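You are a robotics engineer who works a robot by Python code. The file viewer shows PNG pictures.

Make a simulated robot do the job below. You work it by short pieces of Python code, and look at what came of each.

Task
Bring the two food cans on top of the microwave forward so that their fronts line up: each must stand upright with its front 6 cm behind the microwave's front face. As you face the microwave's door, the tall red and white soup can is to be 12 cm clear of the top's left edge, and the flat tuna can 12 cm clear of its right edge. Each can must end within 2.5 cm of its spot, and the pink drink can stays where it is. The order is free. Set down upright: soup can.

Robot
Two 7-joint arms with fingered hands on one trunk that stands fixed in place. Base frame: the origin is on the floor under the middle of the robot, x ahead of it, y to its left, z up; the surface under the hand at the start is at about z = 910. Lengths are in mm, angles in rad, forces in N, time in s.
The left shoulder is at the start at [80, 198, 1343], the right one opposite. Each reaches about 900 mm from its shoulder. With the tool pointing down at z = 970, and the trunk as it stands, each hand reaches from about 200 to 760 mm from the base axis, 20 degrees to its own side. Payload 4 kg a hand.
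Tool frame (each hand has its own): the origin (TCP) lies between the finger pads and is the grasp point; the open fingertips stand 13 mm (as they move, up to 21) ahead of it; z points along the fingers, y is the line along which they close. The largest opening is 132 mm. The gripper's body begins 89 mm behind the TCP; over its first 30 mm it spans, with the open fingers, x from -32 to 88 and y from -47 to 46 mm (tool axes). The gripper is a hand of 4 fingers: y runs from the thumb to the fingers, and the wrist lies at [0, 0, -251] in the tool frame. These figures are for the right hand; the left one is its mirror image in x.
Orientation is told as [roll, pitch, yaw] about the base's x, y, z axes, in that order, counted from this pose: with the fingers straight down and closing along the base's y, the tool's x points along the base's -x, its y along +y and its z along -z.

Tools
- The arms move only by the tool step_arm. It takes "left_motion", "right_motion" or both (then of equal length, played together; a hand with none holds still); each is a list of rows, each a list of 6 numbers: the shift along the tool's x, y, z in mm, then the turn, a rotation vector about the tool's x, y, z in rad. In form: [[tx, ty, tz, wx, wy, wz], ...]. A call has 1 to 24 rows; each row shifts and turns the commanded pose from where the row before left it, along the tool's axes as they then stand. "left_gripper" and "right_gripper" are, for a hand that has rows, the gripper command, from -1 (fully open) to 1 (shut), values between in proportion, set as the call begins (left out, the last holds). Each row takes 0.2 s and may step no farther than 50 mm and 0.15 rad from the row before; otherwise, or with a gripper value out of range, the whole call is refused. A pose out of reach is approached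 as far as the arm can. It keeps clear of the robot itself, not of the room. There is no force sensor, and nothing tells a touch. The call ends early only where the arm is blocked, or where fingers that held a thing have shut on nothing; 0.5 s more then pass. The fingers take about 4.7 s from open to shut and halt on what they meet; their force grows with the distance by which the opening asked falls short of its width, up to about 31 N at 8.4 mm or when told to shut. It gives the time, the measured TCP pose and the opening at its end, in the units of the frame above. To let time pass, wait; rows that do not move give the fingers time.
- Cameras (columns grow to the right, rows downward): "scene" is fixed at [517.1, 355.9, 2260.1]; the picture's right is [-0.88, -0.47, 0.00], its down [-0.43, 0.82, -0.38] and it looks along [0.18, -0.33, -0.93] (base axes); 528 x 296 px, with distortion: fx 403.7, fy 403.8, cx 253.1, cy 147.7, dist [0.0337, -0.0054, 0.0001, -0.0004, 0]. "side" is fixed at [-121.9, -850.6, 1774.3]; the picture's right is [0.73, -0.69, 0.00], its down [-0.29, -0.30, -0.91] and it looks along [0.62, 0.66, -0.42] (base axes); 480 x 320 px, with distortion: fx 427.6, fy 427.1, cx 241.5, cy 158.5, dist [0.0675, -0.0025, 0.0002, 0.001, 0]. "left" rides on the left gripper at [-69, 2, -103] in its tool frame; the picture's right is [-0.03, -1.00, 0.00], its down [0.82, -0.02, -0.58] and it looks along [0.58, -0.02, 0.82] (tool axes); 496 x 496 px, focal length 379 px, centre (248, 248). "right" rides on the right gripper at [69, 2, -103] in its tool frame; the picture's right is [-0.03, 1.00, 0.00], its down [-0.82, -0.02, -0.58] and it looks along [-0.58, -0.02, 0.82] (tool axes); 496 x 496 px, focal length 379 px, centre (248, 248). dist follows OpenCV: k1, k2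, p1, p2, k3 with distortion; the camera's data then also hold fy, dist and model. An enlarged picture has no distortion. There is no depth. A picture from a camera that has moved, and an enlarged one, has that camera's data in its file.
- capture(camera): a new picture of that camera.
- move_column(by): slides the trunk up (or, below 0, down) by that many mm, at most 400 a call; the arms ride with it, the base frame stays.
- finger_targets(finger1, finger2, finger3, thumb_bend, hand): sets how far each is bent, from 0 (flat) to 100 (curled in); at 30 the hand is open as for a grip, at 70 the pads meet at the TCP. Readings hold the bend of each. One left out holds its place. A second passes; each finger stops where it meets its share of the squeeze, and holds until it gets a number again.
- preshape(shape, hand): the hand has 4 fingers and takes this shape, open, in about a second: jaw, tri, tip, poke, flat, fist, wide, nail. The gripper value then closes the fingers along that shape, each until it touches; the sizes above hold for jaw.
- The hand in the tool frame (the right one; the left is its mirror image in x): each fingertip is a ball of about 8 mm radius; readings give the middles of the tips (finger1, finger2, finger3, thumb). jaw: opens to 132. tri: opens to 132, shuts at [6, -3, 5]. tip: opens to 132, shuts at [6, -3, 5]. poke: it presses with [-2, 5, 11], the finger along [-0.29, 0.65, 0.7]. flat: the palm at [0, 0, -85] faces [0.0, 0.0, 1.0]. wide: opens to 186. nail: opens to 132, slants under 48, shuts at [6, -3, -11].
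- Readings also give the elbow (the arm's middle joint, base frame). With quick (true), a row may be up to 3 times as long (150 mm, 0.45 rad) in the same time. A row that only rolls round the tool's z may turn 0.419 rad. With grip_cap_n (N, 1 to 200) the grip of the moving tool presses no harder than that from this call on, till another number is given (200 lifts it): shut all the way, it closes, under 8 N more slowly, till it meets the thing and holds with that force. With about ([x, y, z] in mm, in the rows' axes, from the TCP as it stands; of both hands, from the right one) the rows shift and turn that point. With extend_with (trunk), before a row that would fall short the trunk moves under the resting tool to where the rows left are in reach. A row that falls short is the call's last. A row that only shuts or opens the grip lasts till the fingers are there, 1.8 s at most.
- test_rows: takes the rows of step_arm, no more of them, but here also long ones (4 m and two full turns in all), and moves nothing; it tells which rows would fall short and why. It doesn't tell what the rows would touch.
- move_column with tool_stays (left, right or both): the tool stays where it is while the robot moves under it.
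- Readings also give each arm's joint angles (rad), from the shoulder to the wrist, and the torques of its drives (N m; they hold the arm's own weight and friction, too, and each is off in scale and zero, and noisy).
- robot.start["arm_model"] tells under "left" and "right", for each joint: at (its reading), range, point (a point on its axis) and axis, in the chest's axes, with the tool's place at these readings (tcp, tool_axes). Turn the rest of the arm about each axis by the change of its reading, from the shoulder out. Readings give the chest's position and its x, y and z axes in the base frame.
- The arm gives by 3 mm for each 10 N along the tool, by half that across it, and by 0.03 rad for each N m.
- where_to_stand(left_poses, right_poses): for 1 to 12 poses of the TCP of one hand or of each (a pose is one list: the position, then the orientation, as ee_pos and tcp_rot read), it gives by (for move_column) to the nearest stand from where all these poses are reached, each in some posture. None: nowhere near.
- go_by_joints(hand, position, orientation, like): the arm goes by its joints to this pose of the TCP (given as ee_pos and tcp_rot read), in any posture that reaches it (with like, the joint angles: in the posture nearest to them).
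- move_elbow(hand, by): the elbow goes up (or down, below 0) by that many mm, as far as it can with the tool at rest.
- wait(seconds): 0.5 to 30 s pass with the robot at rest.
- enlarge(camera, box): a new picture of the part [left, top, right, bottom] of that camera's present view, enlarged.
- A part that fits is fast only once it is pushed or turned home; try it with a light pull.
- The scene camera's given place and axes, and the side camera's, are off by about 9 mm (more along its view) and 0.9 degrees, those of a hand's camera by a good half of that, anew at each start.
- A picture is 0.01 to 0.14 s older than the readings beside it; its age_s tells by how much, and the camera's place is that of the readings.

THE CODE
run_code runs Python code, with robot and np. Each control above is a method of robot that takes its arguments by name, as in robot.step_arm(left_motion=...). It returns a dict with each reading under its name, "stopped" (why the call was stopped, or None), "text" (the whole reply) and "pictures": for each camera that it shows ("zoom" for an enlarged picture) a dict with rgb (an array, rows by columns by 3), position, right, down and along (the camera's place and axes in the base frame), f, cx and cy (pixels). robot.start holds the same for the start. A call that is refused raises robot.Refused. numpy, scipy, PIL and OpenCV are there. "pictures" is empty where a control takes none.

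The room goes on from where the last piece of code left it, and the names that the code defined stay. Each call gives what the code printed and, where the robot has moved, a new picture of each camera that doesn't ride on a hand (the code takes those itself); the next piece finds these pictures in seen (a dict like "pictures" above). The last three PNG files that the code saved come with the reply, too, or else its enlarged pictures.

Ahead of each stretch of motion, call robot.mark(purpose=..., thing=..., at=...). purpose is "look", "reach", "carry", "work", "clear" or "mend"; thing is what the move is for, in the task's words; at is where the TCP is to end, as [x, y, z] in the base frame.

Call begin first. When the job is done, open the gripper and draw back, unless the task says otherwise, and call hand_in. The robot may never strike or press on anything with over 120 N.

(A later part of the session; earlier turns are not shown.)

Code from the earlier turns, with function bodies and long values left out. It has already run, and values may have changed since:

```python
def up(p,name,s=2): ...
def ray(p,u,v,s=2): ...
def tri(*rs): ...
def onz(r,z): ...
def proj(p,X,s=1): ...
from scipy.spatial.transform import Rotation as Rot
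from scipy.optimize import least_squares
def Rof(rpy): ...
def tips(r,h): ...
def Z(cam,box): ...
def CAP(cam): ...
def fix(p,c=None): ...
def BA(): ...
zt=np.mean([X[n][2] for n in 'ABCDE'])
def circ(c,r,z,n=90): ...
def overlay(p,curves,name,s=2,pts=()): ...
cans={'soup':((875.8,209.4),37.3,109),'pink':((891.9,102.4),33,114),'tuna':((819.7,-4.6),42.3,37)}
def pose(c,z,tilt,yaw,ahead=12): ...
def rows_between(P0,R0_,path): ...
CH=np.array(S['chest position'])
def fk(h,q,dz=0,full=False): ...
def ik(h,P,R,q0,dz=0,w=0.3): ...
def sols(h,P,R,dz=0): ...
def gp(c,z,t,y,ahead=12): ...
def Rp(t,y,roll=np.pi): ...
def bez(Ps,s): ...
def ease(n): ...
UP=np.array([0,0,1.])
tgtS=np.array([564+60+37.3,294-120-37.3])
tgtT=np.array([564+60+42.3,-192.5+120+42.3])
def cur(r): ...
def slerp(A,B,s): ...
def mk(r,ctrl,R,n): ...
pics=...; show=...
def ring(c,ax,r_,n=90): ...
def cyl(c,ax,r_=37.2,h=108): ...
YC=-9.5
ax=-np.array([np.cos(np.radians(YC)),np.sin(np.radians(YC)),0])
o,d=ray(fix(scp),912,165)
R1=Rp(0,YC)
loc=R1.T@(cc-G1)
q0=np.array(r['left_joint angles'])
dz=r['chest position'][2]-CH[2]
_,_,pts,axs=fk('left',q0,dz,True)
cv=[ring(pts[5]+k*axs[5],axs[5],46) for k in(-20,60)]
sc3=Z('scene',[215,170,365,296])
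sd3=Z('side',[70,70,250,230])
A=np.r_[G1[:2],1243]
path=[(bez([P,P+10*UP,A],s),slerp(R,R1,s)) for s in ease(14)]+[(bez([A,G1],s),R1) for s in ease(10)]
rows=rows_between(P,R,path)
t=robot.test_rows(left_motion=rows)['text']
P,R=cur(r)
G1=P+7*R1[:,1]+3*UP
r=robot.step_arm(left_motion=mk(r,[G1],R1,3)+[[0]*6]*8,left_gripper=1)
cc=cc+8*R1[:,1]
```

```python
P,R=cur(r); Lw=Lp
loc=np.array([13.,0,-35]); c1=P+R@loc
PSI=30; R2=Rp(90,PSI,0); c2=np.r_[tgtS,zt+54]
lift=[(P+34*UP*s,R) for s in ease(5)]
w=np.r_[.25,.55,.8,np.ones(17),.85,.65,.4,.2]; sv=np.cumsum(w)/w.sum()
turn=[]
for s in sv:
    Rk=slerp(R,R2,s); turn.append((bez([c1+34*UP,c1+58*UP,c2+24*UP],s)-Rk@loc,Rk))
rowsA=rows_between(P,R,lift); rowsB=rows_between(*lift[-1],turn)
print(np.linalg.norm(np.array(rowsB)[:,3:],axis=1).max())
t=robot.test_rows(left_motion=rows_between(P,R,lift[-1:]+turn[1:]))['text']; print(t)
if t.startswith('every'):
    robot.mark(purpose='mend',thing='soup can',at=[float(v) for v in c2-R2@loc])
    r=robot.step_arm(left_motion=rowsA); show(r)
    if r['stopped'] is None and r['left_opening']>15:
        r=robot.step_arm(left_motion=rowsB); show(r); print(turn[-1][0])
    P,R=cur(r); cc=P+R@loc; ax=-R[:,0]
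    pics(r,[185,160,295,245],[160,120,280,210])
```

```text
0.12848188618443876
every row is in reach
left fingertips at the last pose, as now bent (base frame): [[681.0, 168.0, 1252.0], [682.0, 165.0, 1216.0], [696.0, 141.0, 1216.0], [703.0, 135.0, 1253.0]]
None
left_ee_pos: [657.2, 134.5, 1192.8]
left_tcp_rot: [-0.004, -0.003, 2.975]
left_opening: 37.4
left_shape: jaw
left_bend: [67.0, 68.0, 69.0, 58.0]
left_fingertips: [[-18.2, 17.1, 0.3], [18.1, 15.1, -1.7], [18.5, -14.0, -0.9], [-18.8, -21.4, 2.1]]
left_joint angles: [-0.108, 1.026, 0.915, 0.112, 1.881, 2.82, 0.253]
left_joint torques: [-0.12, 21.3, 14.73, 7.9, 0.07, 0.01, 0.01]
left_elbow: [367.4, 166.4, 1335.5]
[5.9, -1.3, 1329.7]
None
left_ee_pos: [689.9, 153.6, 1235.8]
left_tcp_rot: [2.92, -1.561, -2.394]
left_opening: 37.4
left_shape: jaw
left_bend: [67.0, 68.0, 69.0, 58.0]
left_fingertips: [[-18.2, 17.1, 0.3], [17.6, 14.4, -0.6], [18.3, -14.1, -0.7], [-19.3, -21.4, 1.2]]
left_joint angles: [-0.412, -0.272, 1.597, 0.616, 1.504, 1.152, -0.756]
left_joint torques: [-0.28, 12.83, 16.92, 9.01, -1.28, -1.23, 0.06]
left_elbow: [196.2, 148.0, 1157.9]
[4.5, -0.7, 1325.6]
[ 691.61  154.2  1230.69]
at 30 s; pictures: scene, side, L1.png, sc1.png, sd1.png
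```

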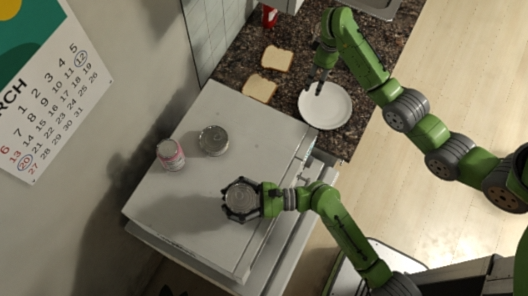

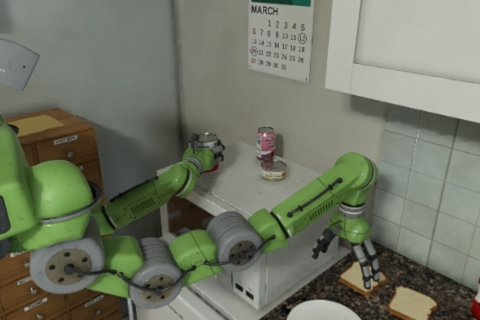

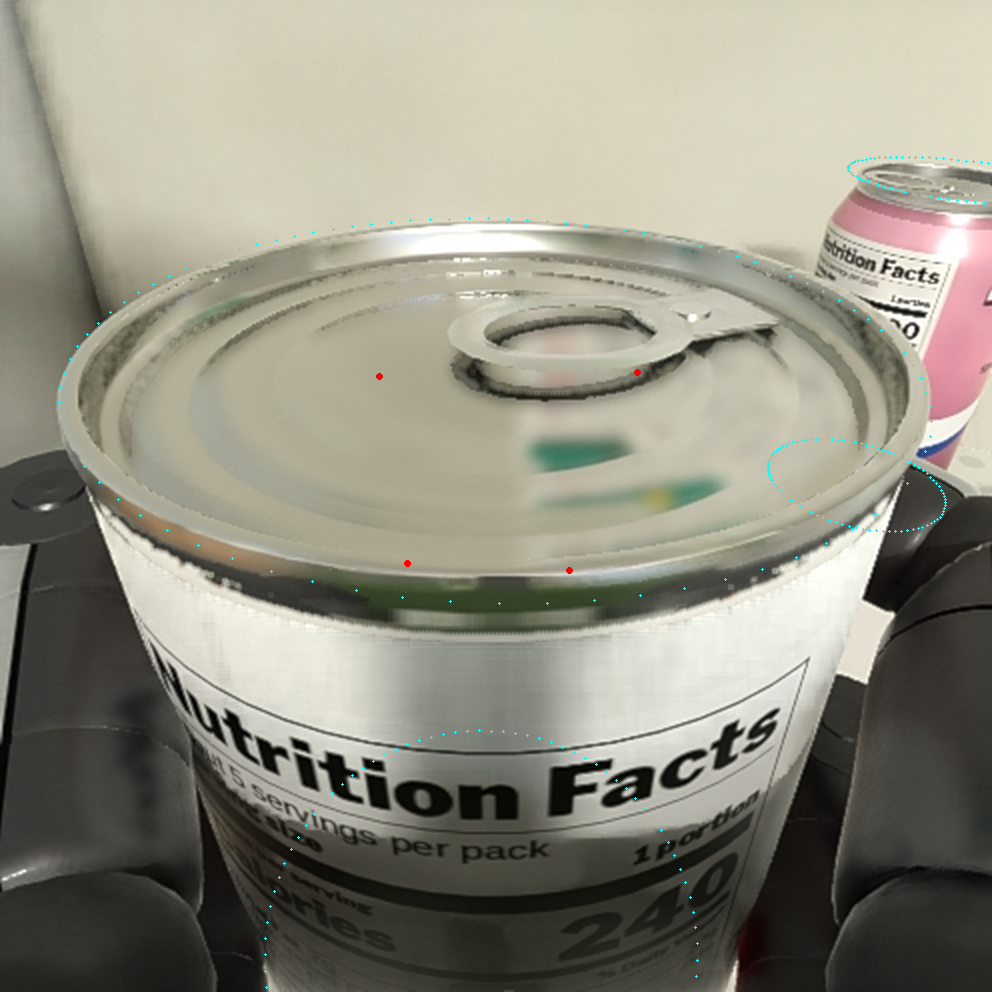

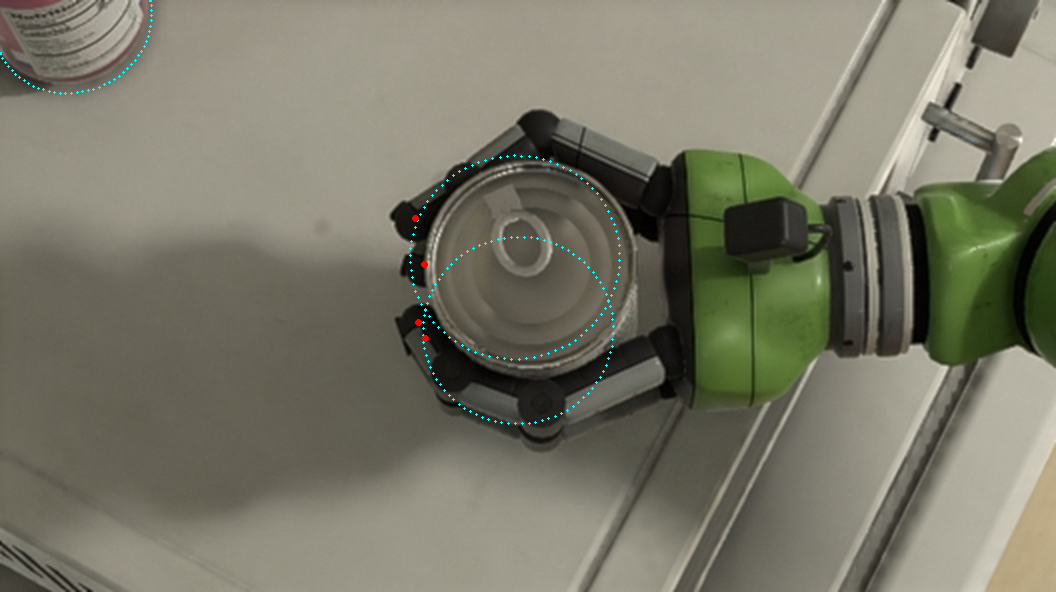

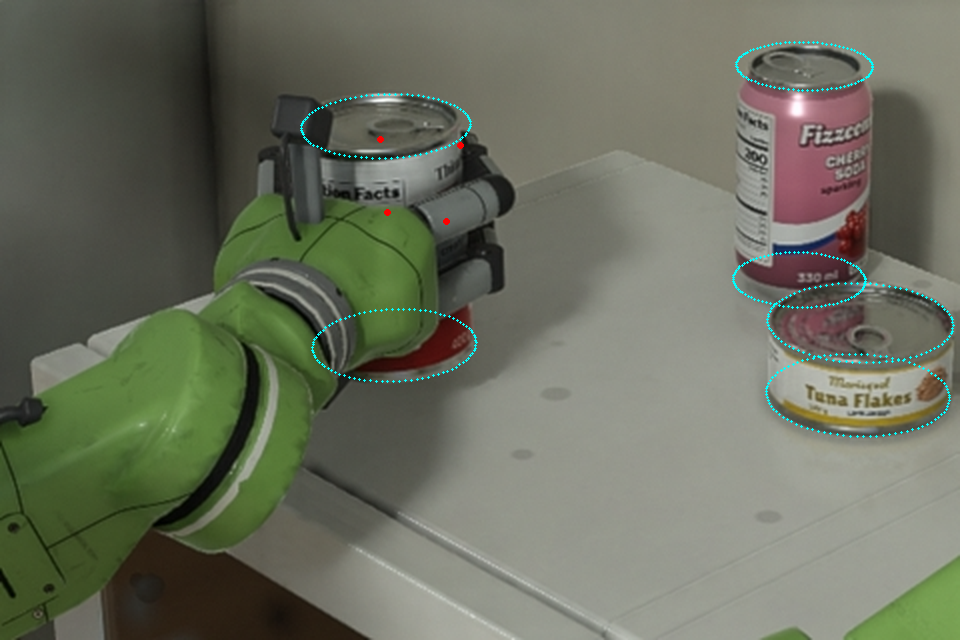

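```python
def fitcan(obs,c0,ax0,r_=37.2,h=108,fixz=None):
    def f(x):
        c=x[:3]; a=np.array([x[3],x[4],1.]); a/=np.linalg.norm(a); out=[]
        for p,end,uv in obs:
            C=proj(fix(p),ring(c+end*h/2*a,a,r_,720),2); sc=np.linalg.norm(c-p['position'])/p['f']/2
            for u in uv:
                i=np.argmin(np.linalg.norm(C[:-1]-u,axis=1)); tt=C[i+1]-C[i]; tt/=np.linalg.norm(tt); e=np.array(u)-C[i]
                out.append((tt[0]*e[1]-tt[1]*e[0])*sc)
        return np.r_[out,3*x[3:]]
    s=least_squares(f,np.r_[c0,ax0[:2]],diff_step=None); a=np.r_[s.x[3:],1]
    return s.x[:3],a/np.linalg.norm(a),s.fun
obs=[(scp,1,[(426,263),(637,263),(531,160),(531,366)]),(scp,-1,[(637,331)]),(sdp,1,[(383,97),(383,160),(467,127)]),(sdp,-1,[(476,346),(400,382),(450,371)])]
cc,ax,e=fitcan(obs,cc,ax); print(cc,np.degrees(ax[:2]),e,'bottom',cc-54*ax,'hand up',np.degrees(-R[:2,0]))
sc2=Z('scene',[210,178,290,225]); overlay(sc2,cyl(cc,ax),'sc1.png')
sd2=Z('side',[170,125,250,180]); overlay(sd2,cyl(cc,ax),'sd1.png')
print(robot.test_rows(left_motion=[[0]*6])['text'],tips(r,'left'))
```

```text
[ 653.81  132.36 1223.62] [-0.19  1.96] [ 0.17  0.39 -0.95  1.13  1.06  0.71  1.24  2.07  0.79 -1.22 -0.53 -0.01
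  0.1 ] bottom [ 653.99  130.51 1169.65] hand up [-0.41 -0.38]
every row is in reach
left fingertips at the last pose, as now bent (base frame): [[682.0, 169.0, 1252.0], [684.0, 167.0, 1216.0], [698.0, 142.0, 1216.0], [702.0, 136.0, 1253.0]] [[ 681.44  168.42 1254.04]
 [ 682.28  165.87 1218.23]
 [ 696.51  141.18 1217.46]
 [ 701.54  135.57 1255.06]]
at 30 s; pictures: scene, side, sc1.png, sd1.png
```

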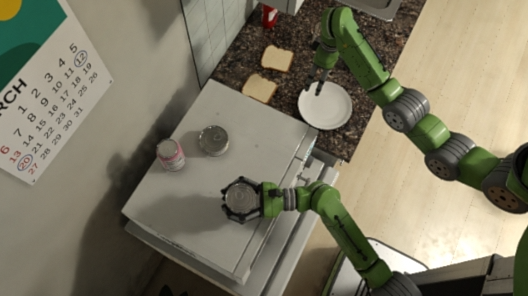

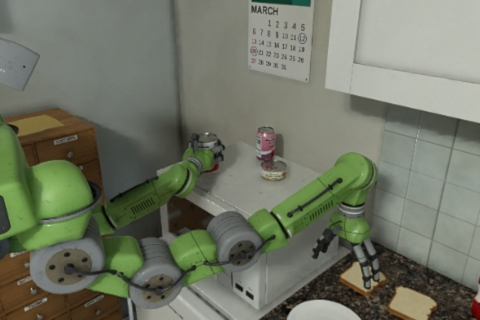

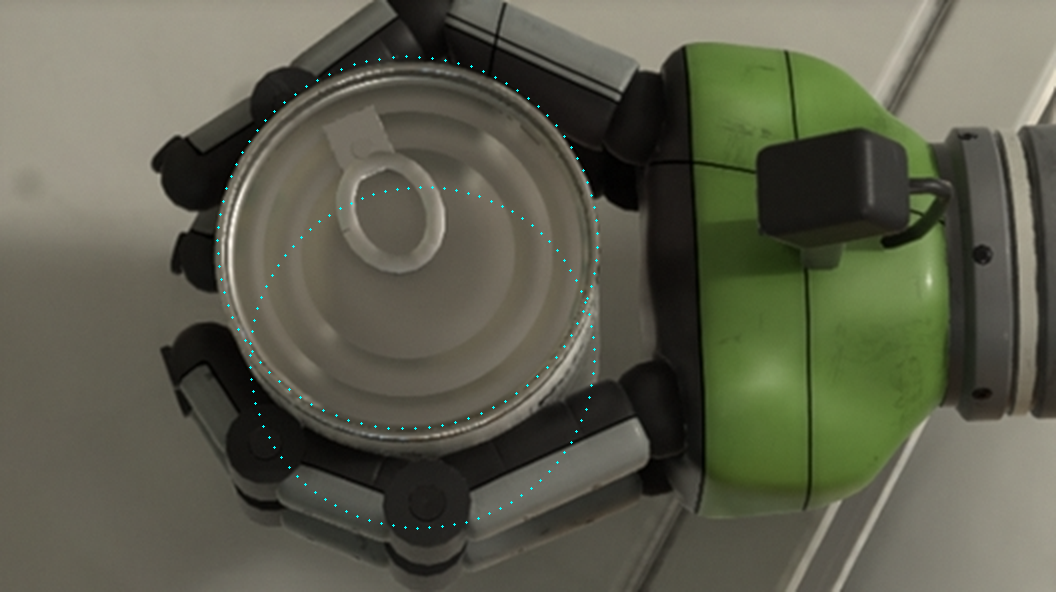

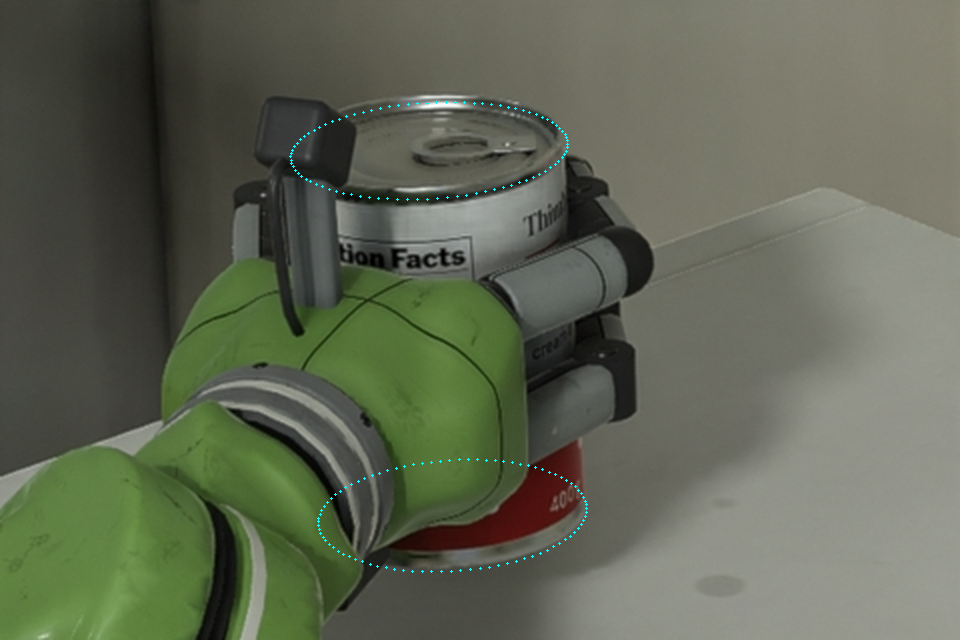

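```python
P,R=cur(r); cc=cc+np.array([0,.8,1.2]); loc=R.T@(cc-P); axl=R.T@ax
R3=Rot.from_rotvec([np.radians(1.2),0,0]).as_matrix()@R
T=np.r_[tgtS,zt+54]-R3@loc
robot.mark(purpose='carry',thing='soup can',at=[float(v) for v in T])
r=robot.step_arm(left_motion=mk(r,[T+10*UP,T],R3,7)); show(r); print(T)
P,R=cur(r); cc=np.r_[tgtS,zt+54]; ax=UP
pics(r,[185,160,295,245],[165,130,255,200])
```

```text
None
left_ee_pos: [697.5, 156.9, 1205.1]
left_tcp_rot: [2.255, -1.54, -1.735]
left_opening: 37.2
left_shape: jaw
left_bend: [67.0, 68.0, 69.0, 58.0]
left_fingertips: [[-18.2, 17.1, 0.3], [17.6, 14.4, -0.6], [18.3, -14.1, -0.7], [-18.3, -21.5, 0.7]]
left_joint angles: [-0.394, -0.272, 1.525, 0.616, 1.473, 1.1, -0.675]
left_joint torques: [0.93, 11.12, 15.75, 8.49, -0.94, -0.65, 0.02]
left_elbow: [193.9, 147.7, 1144.9]
[4.3, -1.1, 1325.7]
[ 697.39  156.91 1205.09]
at 32 s; pictures: scene, side, L1.png, sc1.png, sd1.png
```

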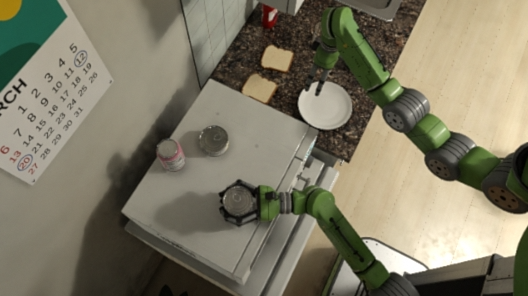

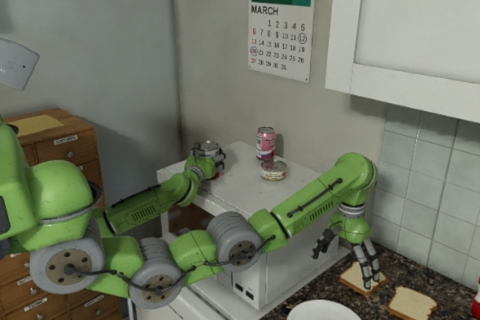

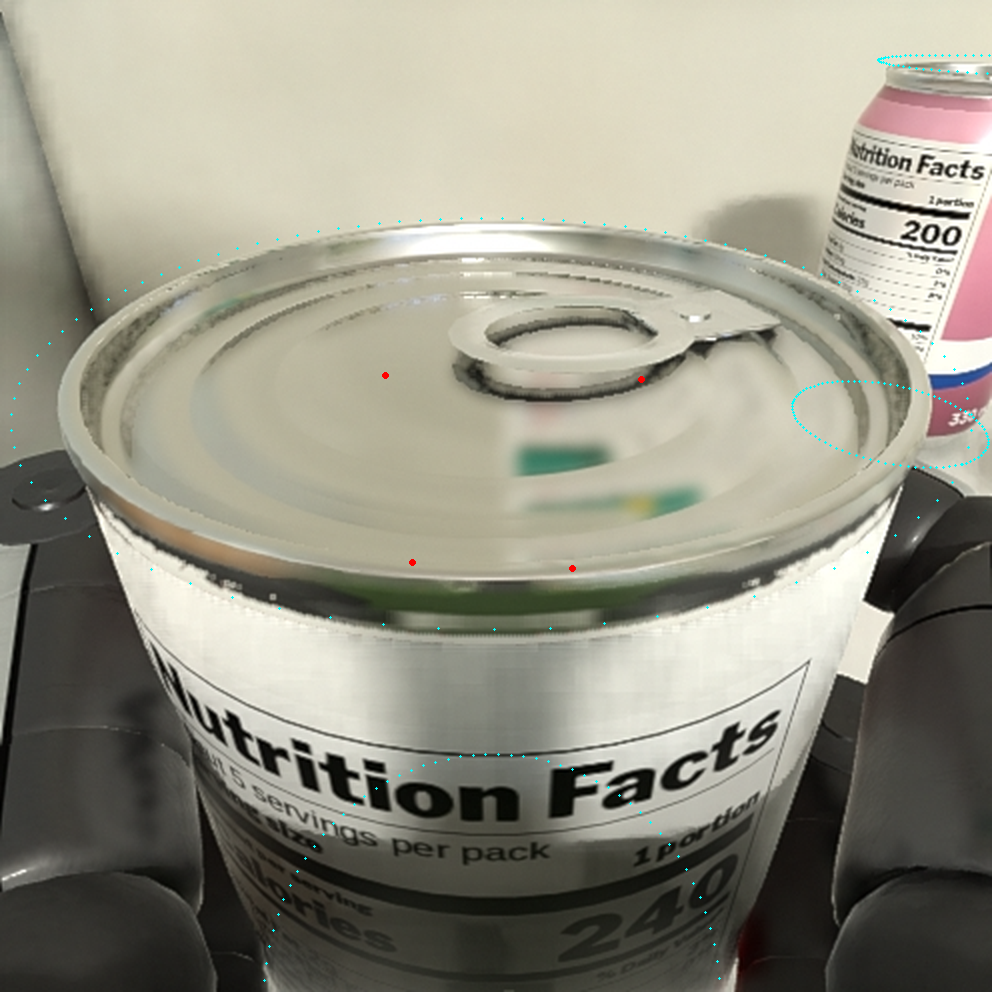

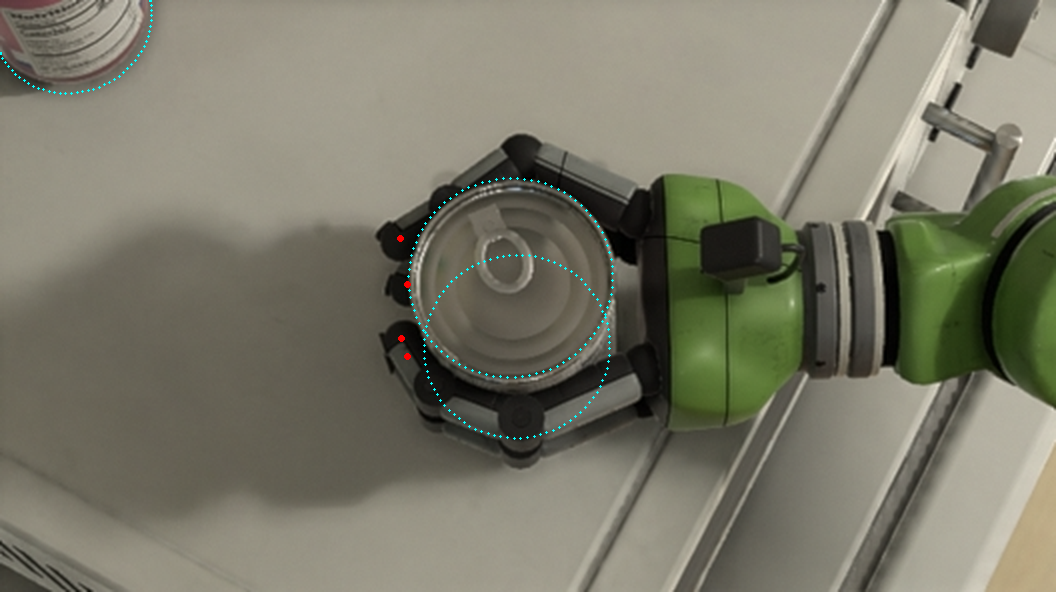

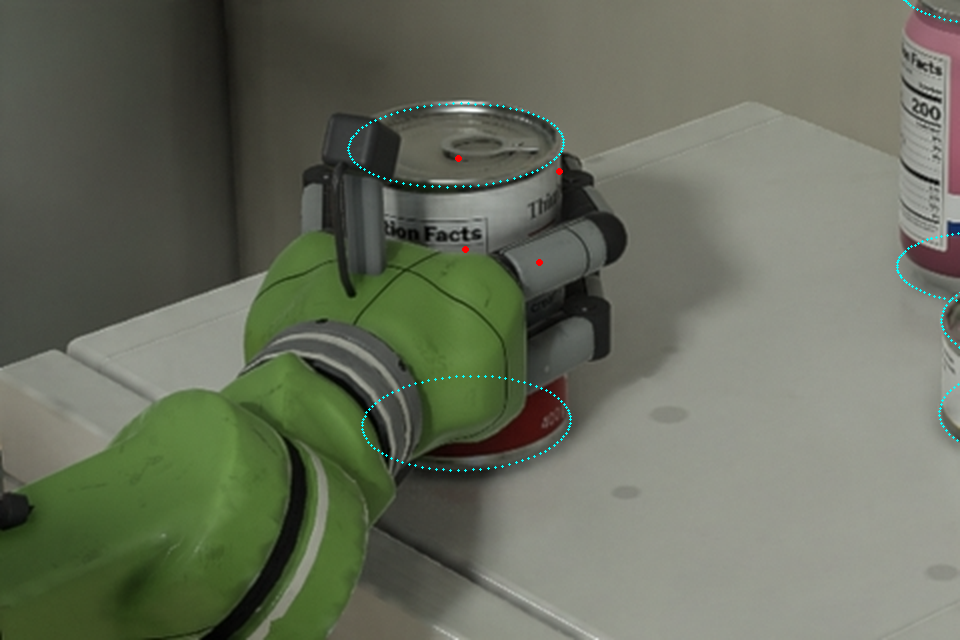

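```python
robot.mark(purpose='clear',thing='soup can',at=[float(v) for v in T])
r=robot.step_arm(left_motion=[[0]*6]*9,left_gripper=1-112/66); show(r)
pics(r,[185,160,295,245],[165,130,255,200])
```

```text
None
left_ee_pos: [696.6, 157.1, 1205.8]
left_tcp_rot: [2.422, -1.548, -1.895]
left_opening: 109.8
left_shape: jaw
left_bend: [36.0, 36.0, 36.0, 37.0]
left_fingertips: [[-17.8, 63.0, 4.2], [17.9, 64.1, 5.7], [17.8, -64.0, 5.4], [-18.4, -63.4, 4.6]]
left_joint angles: [-0.398, -0.264, 1.518, 0.613, 1.464, 1.114, -0.668]
left_joint torques: [0.18, 10.82, 14.57, 7.57, -0.7, -0.54, 0.04]
left_elbow: [195.4, 146.5, 1144.4]
[4.0, -1.1, 1325.6]
at 36 s; pictures: scene, side, L1.png, sc1.png, sd1.png
```

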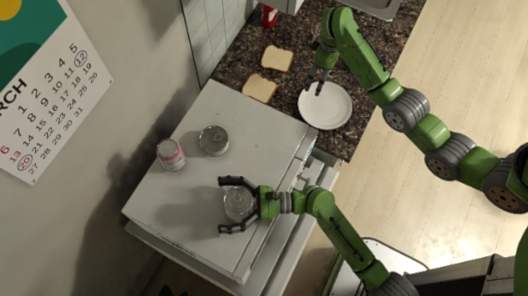

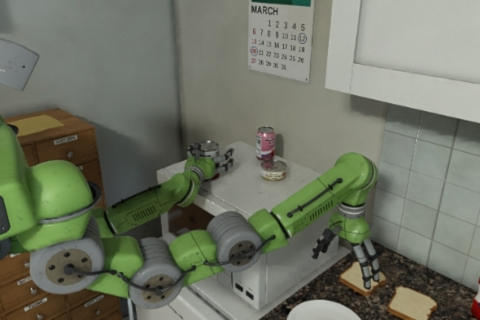

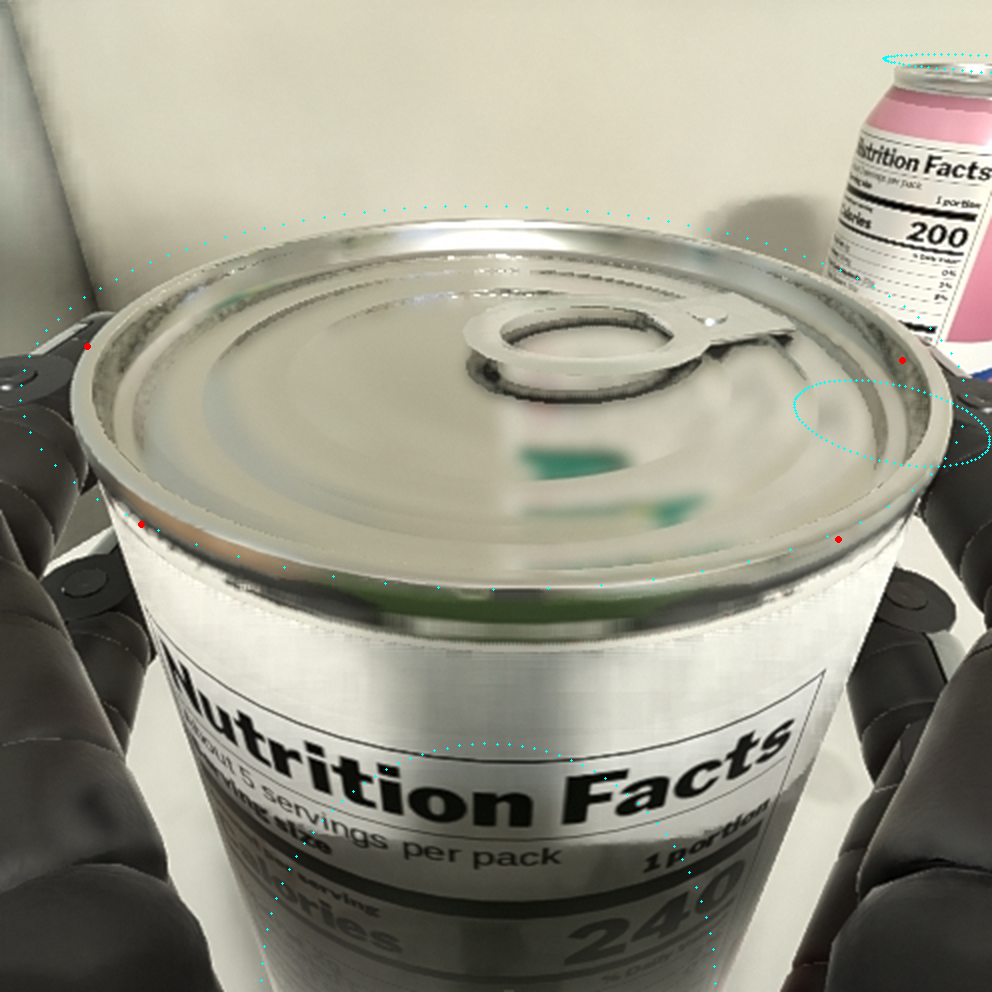

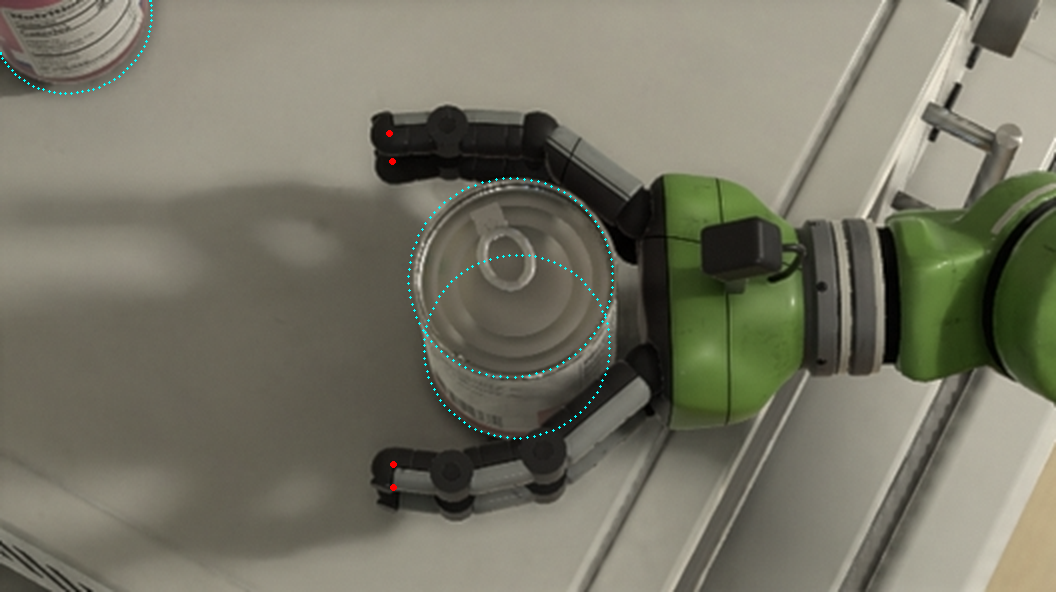

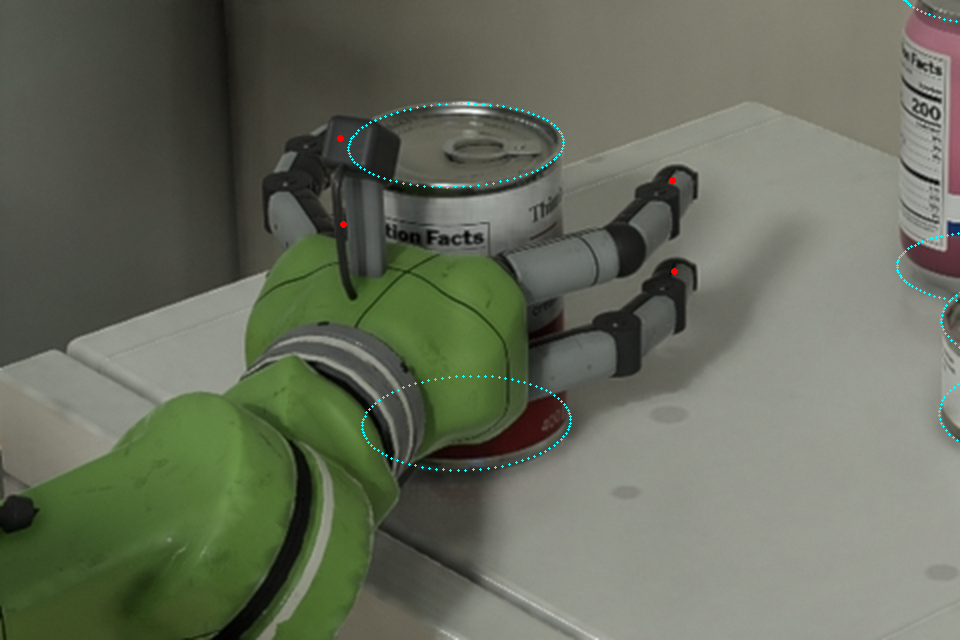

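```python
cans['soup']=((660.2,136.2),37.2,108.5)
def curves(): return [circ(c,r_,z) for c,r_,h in cans.values() for z in (zt,zt+h)]
HP=[(x,s*y,z,11) for x in(-18,18) for s in(-1,1) for y,z in((64,5),(68,-18),(65,-52),(50,-70),(32,-88))]+[(0,y,-108,36) for y in(-14,14)]+[(0,0,-150,36),(0,0,-190,40),(0,0,-251,55),(-72,2,-106,20),(40,0,-125,14),(40,0,-145,14)]
HP=np.array(HP,float)
def clear(P,R,skip=()):
    Q=P+HP[:,:3]@R.T; o={}
    for k,(c,r_,h) in cans.items():
        if k in skip: continue
        dr=np.maximum(np.linalg.norm(Q[:,:2]-c,axis=1)-r_,0); dh=np.maximum(Q[:,2]-zt-h,0)
        o[k]=int((np.hypot(dr,dh)-HP[:,3]).min())
    o['top']=int((Q[:,2]-HP[:,3]-zt).min()); return o
TT,YT=31,-9; Rt=Rp(TT,YT,0); Gt=np.r_[cans['tuna'][0],zt+22.5]-5*Rt[:,2]; Tt=Gt+np.r_[tgtT-cans['tuna'][0],0]
PreT=Gt-48*Rt[:,2]
P,R=cur(r); bk=-R[:,2]
path=[]
for s in ease(22):
    b=np.clip((s-.3)/.7,0,1); b=b*b*(3-2*b)*.4+b*.6
    path.append((bez([P,P+75*bk+55*UP,P+70*bk+150*UP,[680,10,1310],PreT-40*Rt[:,2],PreT],s),slerp(R,Rt,b)))
for Pk,Rk in path: print(Pk.round(),clear(Pk,Rk))
print(clear(Gt,Rt),clear(Tt,Rt,['tuna']))
rows=rows_between(P,R,path); A=np.array(rows); print(np.linalg.norm(A[:,:3],axis=1).max(),np.linalg.norm(A[:,3:],axis=1).max())
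print(robot.test_rows(left_motion=rows_between(P,R,path+[(Gt,Rt),(Tt,Rt)]))['text'])
```

```text
[ 695.  156. 1207.] {'pink': 116, 'tuna': 87, 'soup': -3, 'top': 8}
[ 690.  153. 1211.] {'pink': 120, 'tuna': 88, 'soup': 1, 'top': 12}
[ 683.  149. 1219.] {'pink': 128, 'tuna': 91, 'soup': 9, 'top': 19}
[ 675.  144. 1229.] {'pink': 136, 'tuna': 96, 'soup': 18, 'top': 29}
[ 667.  138. 1242.] {'pink': 145, 'tuna': 103, 'soup': 15, 'top': 42}
[ 660.  130. 1256.] {'pink': 152, 'tuna': 111, 'soup': 11, 'top': 57}
[ 655.  121. 1271.] {'pink': 158, 'tuna': 118, 'soup': 6, 'top': 72}
[ 655.  110. 1285.] {'pink': 162, 'tuna': 123, 'soup': 10, 'top': 85}
[ 658.   97. 1294.] {'pink': 166, 'tuna': 124, 'soup': 19, 'top': 106}
[ 666.   81. 1299.] {'pink': 169, 'tuna': 121, 'soup': 25, 'top': 122}
[ 677.   65. 1299.] {'pink': 171, 'tuna': 114, 'soup': 26, 'top': 124}
[ 692.   49. 1293.] {'pink': 167, 'tuna': 104, 'soup': 21, 'top': 118}
[ 709.   35. 1283.] {'pink': 146, 'tuna': 92, 'soup': 15, 'top': 108}
[ 727.   23. 1271.] {'pink': 118, 'tuna': 79, 'soup': 22, 'top': 96}
[ 744.   14. 1257.] {'pink': 94, 'tuna': 66, 'soup': 32, 'top': 84}
[ 759.    7. 1244.] {'pink': 75, 'tuna': 54, 'soup': 41, 'top': 73}
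[ 772.    4. 1232.] {'pink': 61, 'tuna': 44, 'soup': 49, 'top': 63}
[ 781.    2. 1223.] {'pink': 51, 'tuna': 37, 'soup': 58, 'top': 55}
[ 787.    1. 1216.] {'pink': 45, 'tuna': 31, 'soup': 64, 'top': 50}
[ 790.    0. 1211.] {'pink': 41, 'tuna': 28, 'soup': 69, 'top': 46}
[ 792.   -0. 1208.] {'pink': 39, 'tuna': 27, 'soup': 71, 'top': 44}
[ 793.   -0. 1208.] {'pink': 38, 'tuna': 26, 'soup': 71, 'top': 43}
{'pink': 21, 'tuna': 12, 'soup': 84, 'top': 2} {'pink': 168, 'soup': 47, 'top': 2}
24.91592028809951 0.1454281388768162
every row is in reach
left fingertips at the last pose, as now bent (base frame): [[693.0, 31.0, 1169.0], [663.0, 36.0, 1150.0], [642.0, -91.0, 1150.0], [673.0, -96.0, 1169.0]]
at 36 s; pictures: scene, side
```

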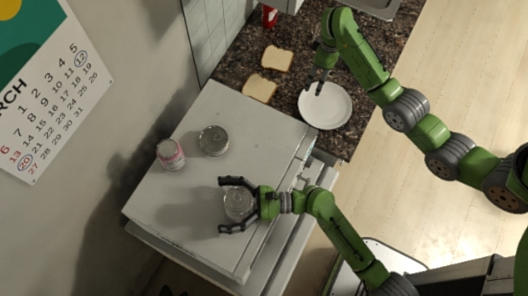

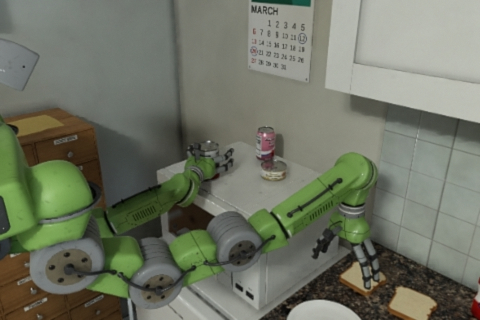

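```python
path=[]
for s in ease(24):
    b=np.clip((s-.34)/.66,0,1); b=b*b*(3-2*b)*.4+b*.6
    path.append((bez([P,P+70*bk+45*UP,P+60*bk+120*UP,P+60*bk+165*UP,[680,-15,1330],PreT-45*Rt[:,2],PreT],s),slerp(R,Rt,b)))
cl=[clear(*k)['soup'] for k in path]; print(cl)
rows=rows_between(P,R,path); A=np.array(rows); print(np.linalg.norm(A[:,3:],axis=1).max())
t=robot.test_rows(left_motion=rows)['text']; print(t)
if t.startswith('every') and min(cl[3:])>=13:
    robot.mark(purpose='reach',thing='tuna can',at=[float(v) for v in Gt])
    r=robot.step_arm(left_motion=rows); show(r); print(PreT)
    pics(r,[150,105,290,225],[205,115,310,195])
```

```text
[-4, 0, 8, 17, 17, 15, 13, 16, 25, 35, 44, 48, 47, 39, 31, 34, 38, 46, 51, 58, 64, 69, 71, 71]
0.13960319944982108
every row is in reach
left fingertips at the last pose, as now bent (base frame): [[822.0, 60.0, 1210.0], [791.0, 65.0, 1192.0], [771.0, -62.0, 1191.0], [801.0, -67.0, 1210.0]]
None
left_ee_pos: [793.8, 0.8, 1205.6]
left_tcp_rot: [0.004, -0.539, -0.165]
left_opening: 109.8
left_shape: jaw
left_bend: [36.0, 36.0, 36.0, 37.0]
left_fingertips: [[-17.8, 63.0, 4.2], [17.9, 64.1, 5.7], [17.8, -64.0, 5.4], [-18.4, -63.4, 4.6]]
left_joint angles: [-0.293, 1.234, 0.639, 0.044, 2.574, 1.651, -1.943]
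left_joint torques: [0.4, 21.06, 13.72, 7.39, 0.09, -0.54, 0.0]
left_elbow: [376.2, 108.8, 1357.5]
[5.9, -2.0, 1325.7]
[ 792.74   -0.33 1207.62]
at 41 s; pictures: scene, side, L1.png, sc1.png, sd1.png
```

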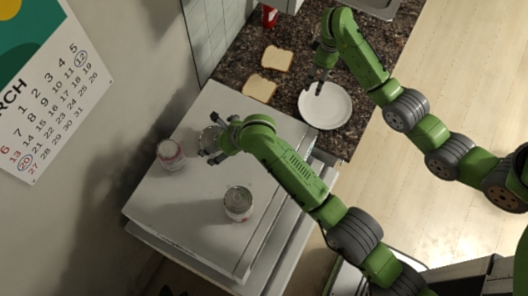

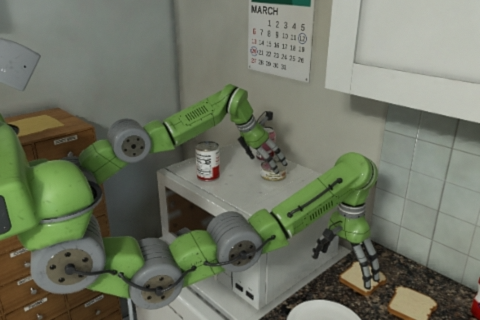

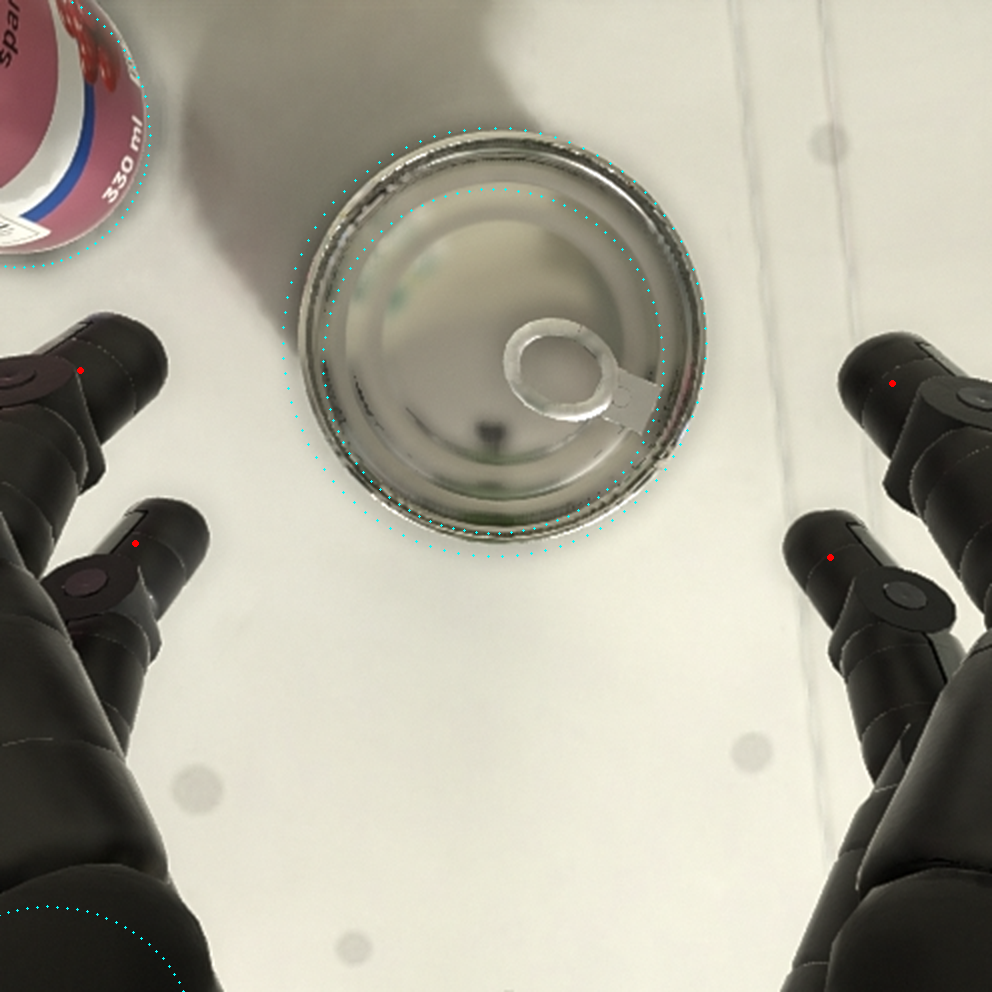

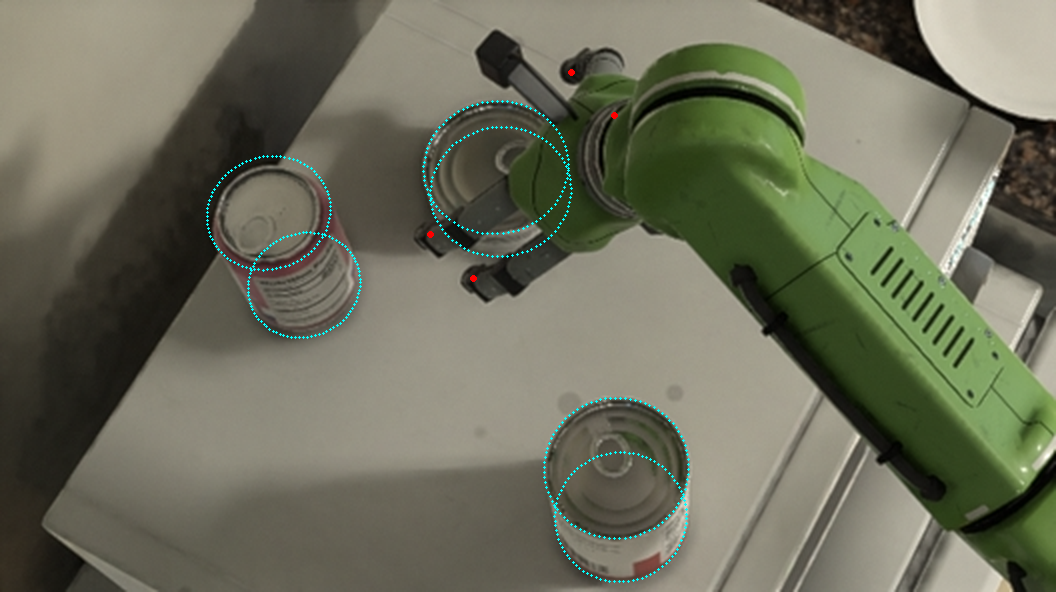

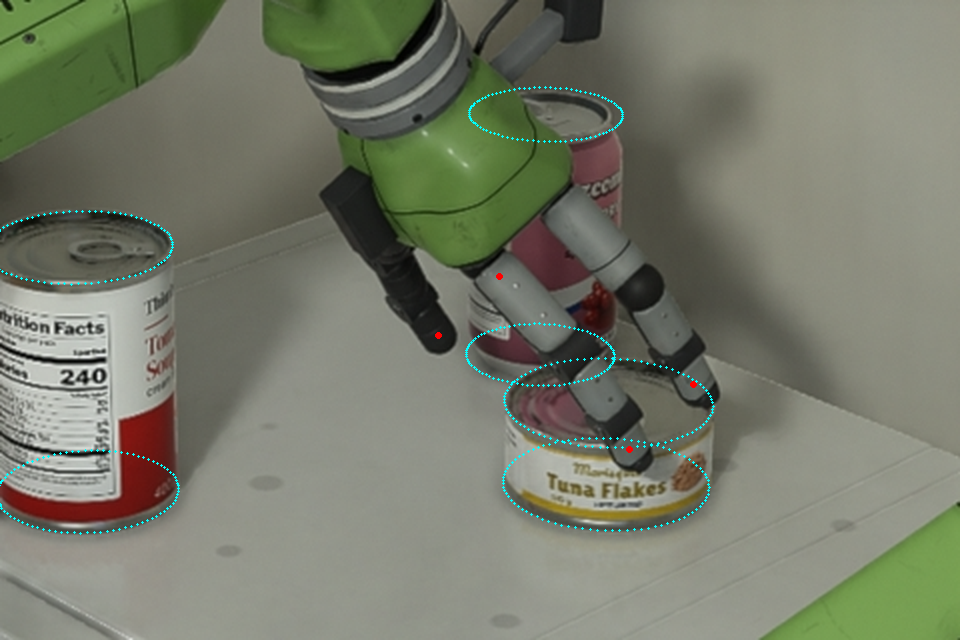

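```python
robot.mark(purpose='reach',thing='tuna can',at=[float(v) for v in Gt])
r=robot.step_arm(left_motion=mk(r,[Gt],Rt,6),left_gripper=1-98/66); show(r); print(Gt,tips(r,'left')-[0,0,zt])
if r['stopped'] is None and np.linalg.norm(cur(r)[0]-Gt)<4:
    r=robot.step_arm(left_motion=[[0]*6],left_gripper=1-71/66,grip_cap_n=8); show(r)
pics(r,[150,105,290,225],[205,125,310,205])
```

```text
None
left_ee_pos: [816.9, -5.0, 1166.1]
left_tcp_rot: [-0.001, -0.542, -0.155]
left_opening: 96.3
left_shape: jaw
left_bend: [40.0, 40.0, 41.0, 41.0]
left_fingertips: [[-18.7, 56.9, 5.3], [18.1, 57.6, 5.5], [17.8, -55.4, 5.5], [-17.7, -57.3, 4.8]]
left_joint angles: [-0.29, 1.306, 0.29, 0.3, 2.588, 1.621, -1.922]
left_joint torques: [0.01, 22.4, 14.59, 7.28, 0.13, -0.53, 0.02]
left_elbow: [393.9, 101.0, 1321.8]
[4.7, -1.1, 1324.6]
[ 817.16   -4.2  1166.47] [[844.24  48.31  31.47]
 [813.3   53.86  12.32]
 [796.06 -57.82  12.57]
 [825.45 -64.34  31.48]]
None
left_ee_pos: [816.6, -5.3, 1166.6]
left_tcp_rot: [-0.003, -0.54, -0.152]
left_opening: 76.4
left_shape: jaw
left_bend: [48.0, 48.0, 47.0, 46.0]
left_fingertips: [[-17.6, 44.3, 5.3], [17.5, 44.3, 4.1], [18.1, -46.3, 4.4], [-18.0, -48.0, 5.6]]
left_joint angles: [-0.29, 1.314, 0.281, 0.298, 2.59, 1.618, -1.92]
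left_joint torques: [-0.09, 22.4, 14.44, 7.53, 0.07, -0.42, -0.02]
left_elbow: [393.8, 105.9, 1321.5]
[4.9, -1.0, 1324.6]
at 44 s; pictures: scene, side, L1.png, sc1.png, sd1.png
```

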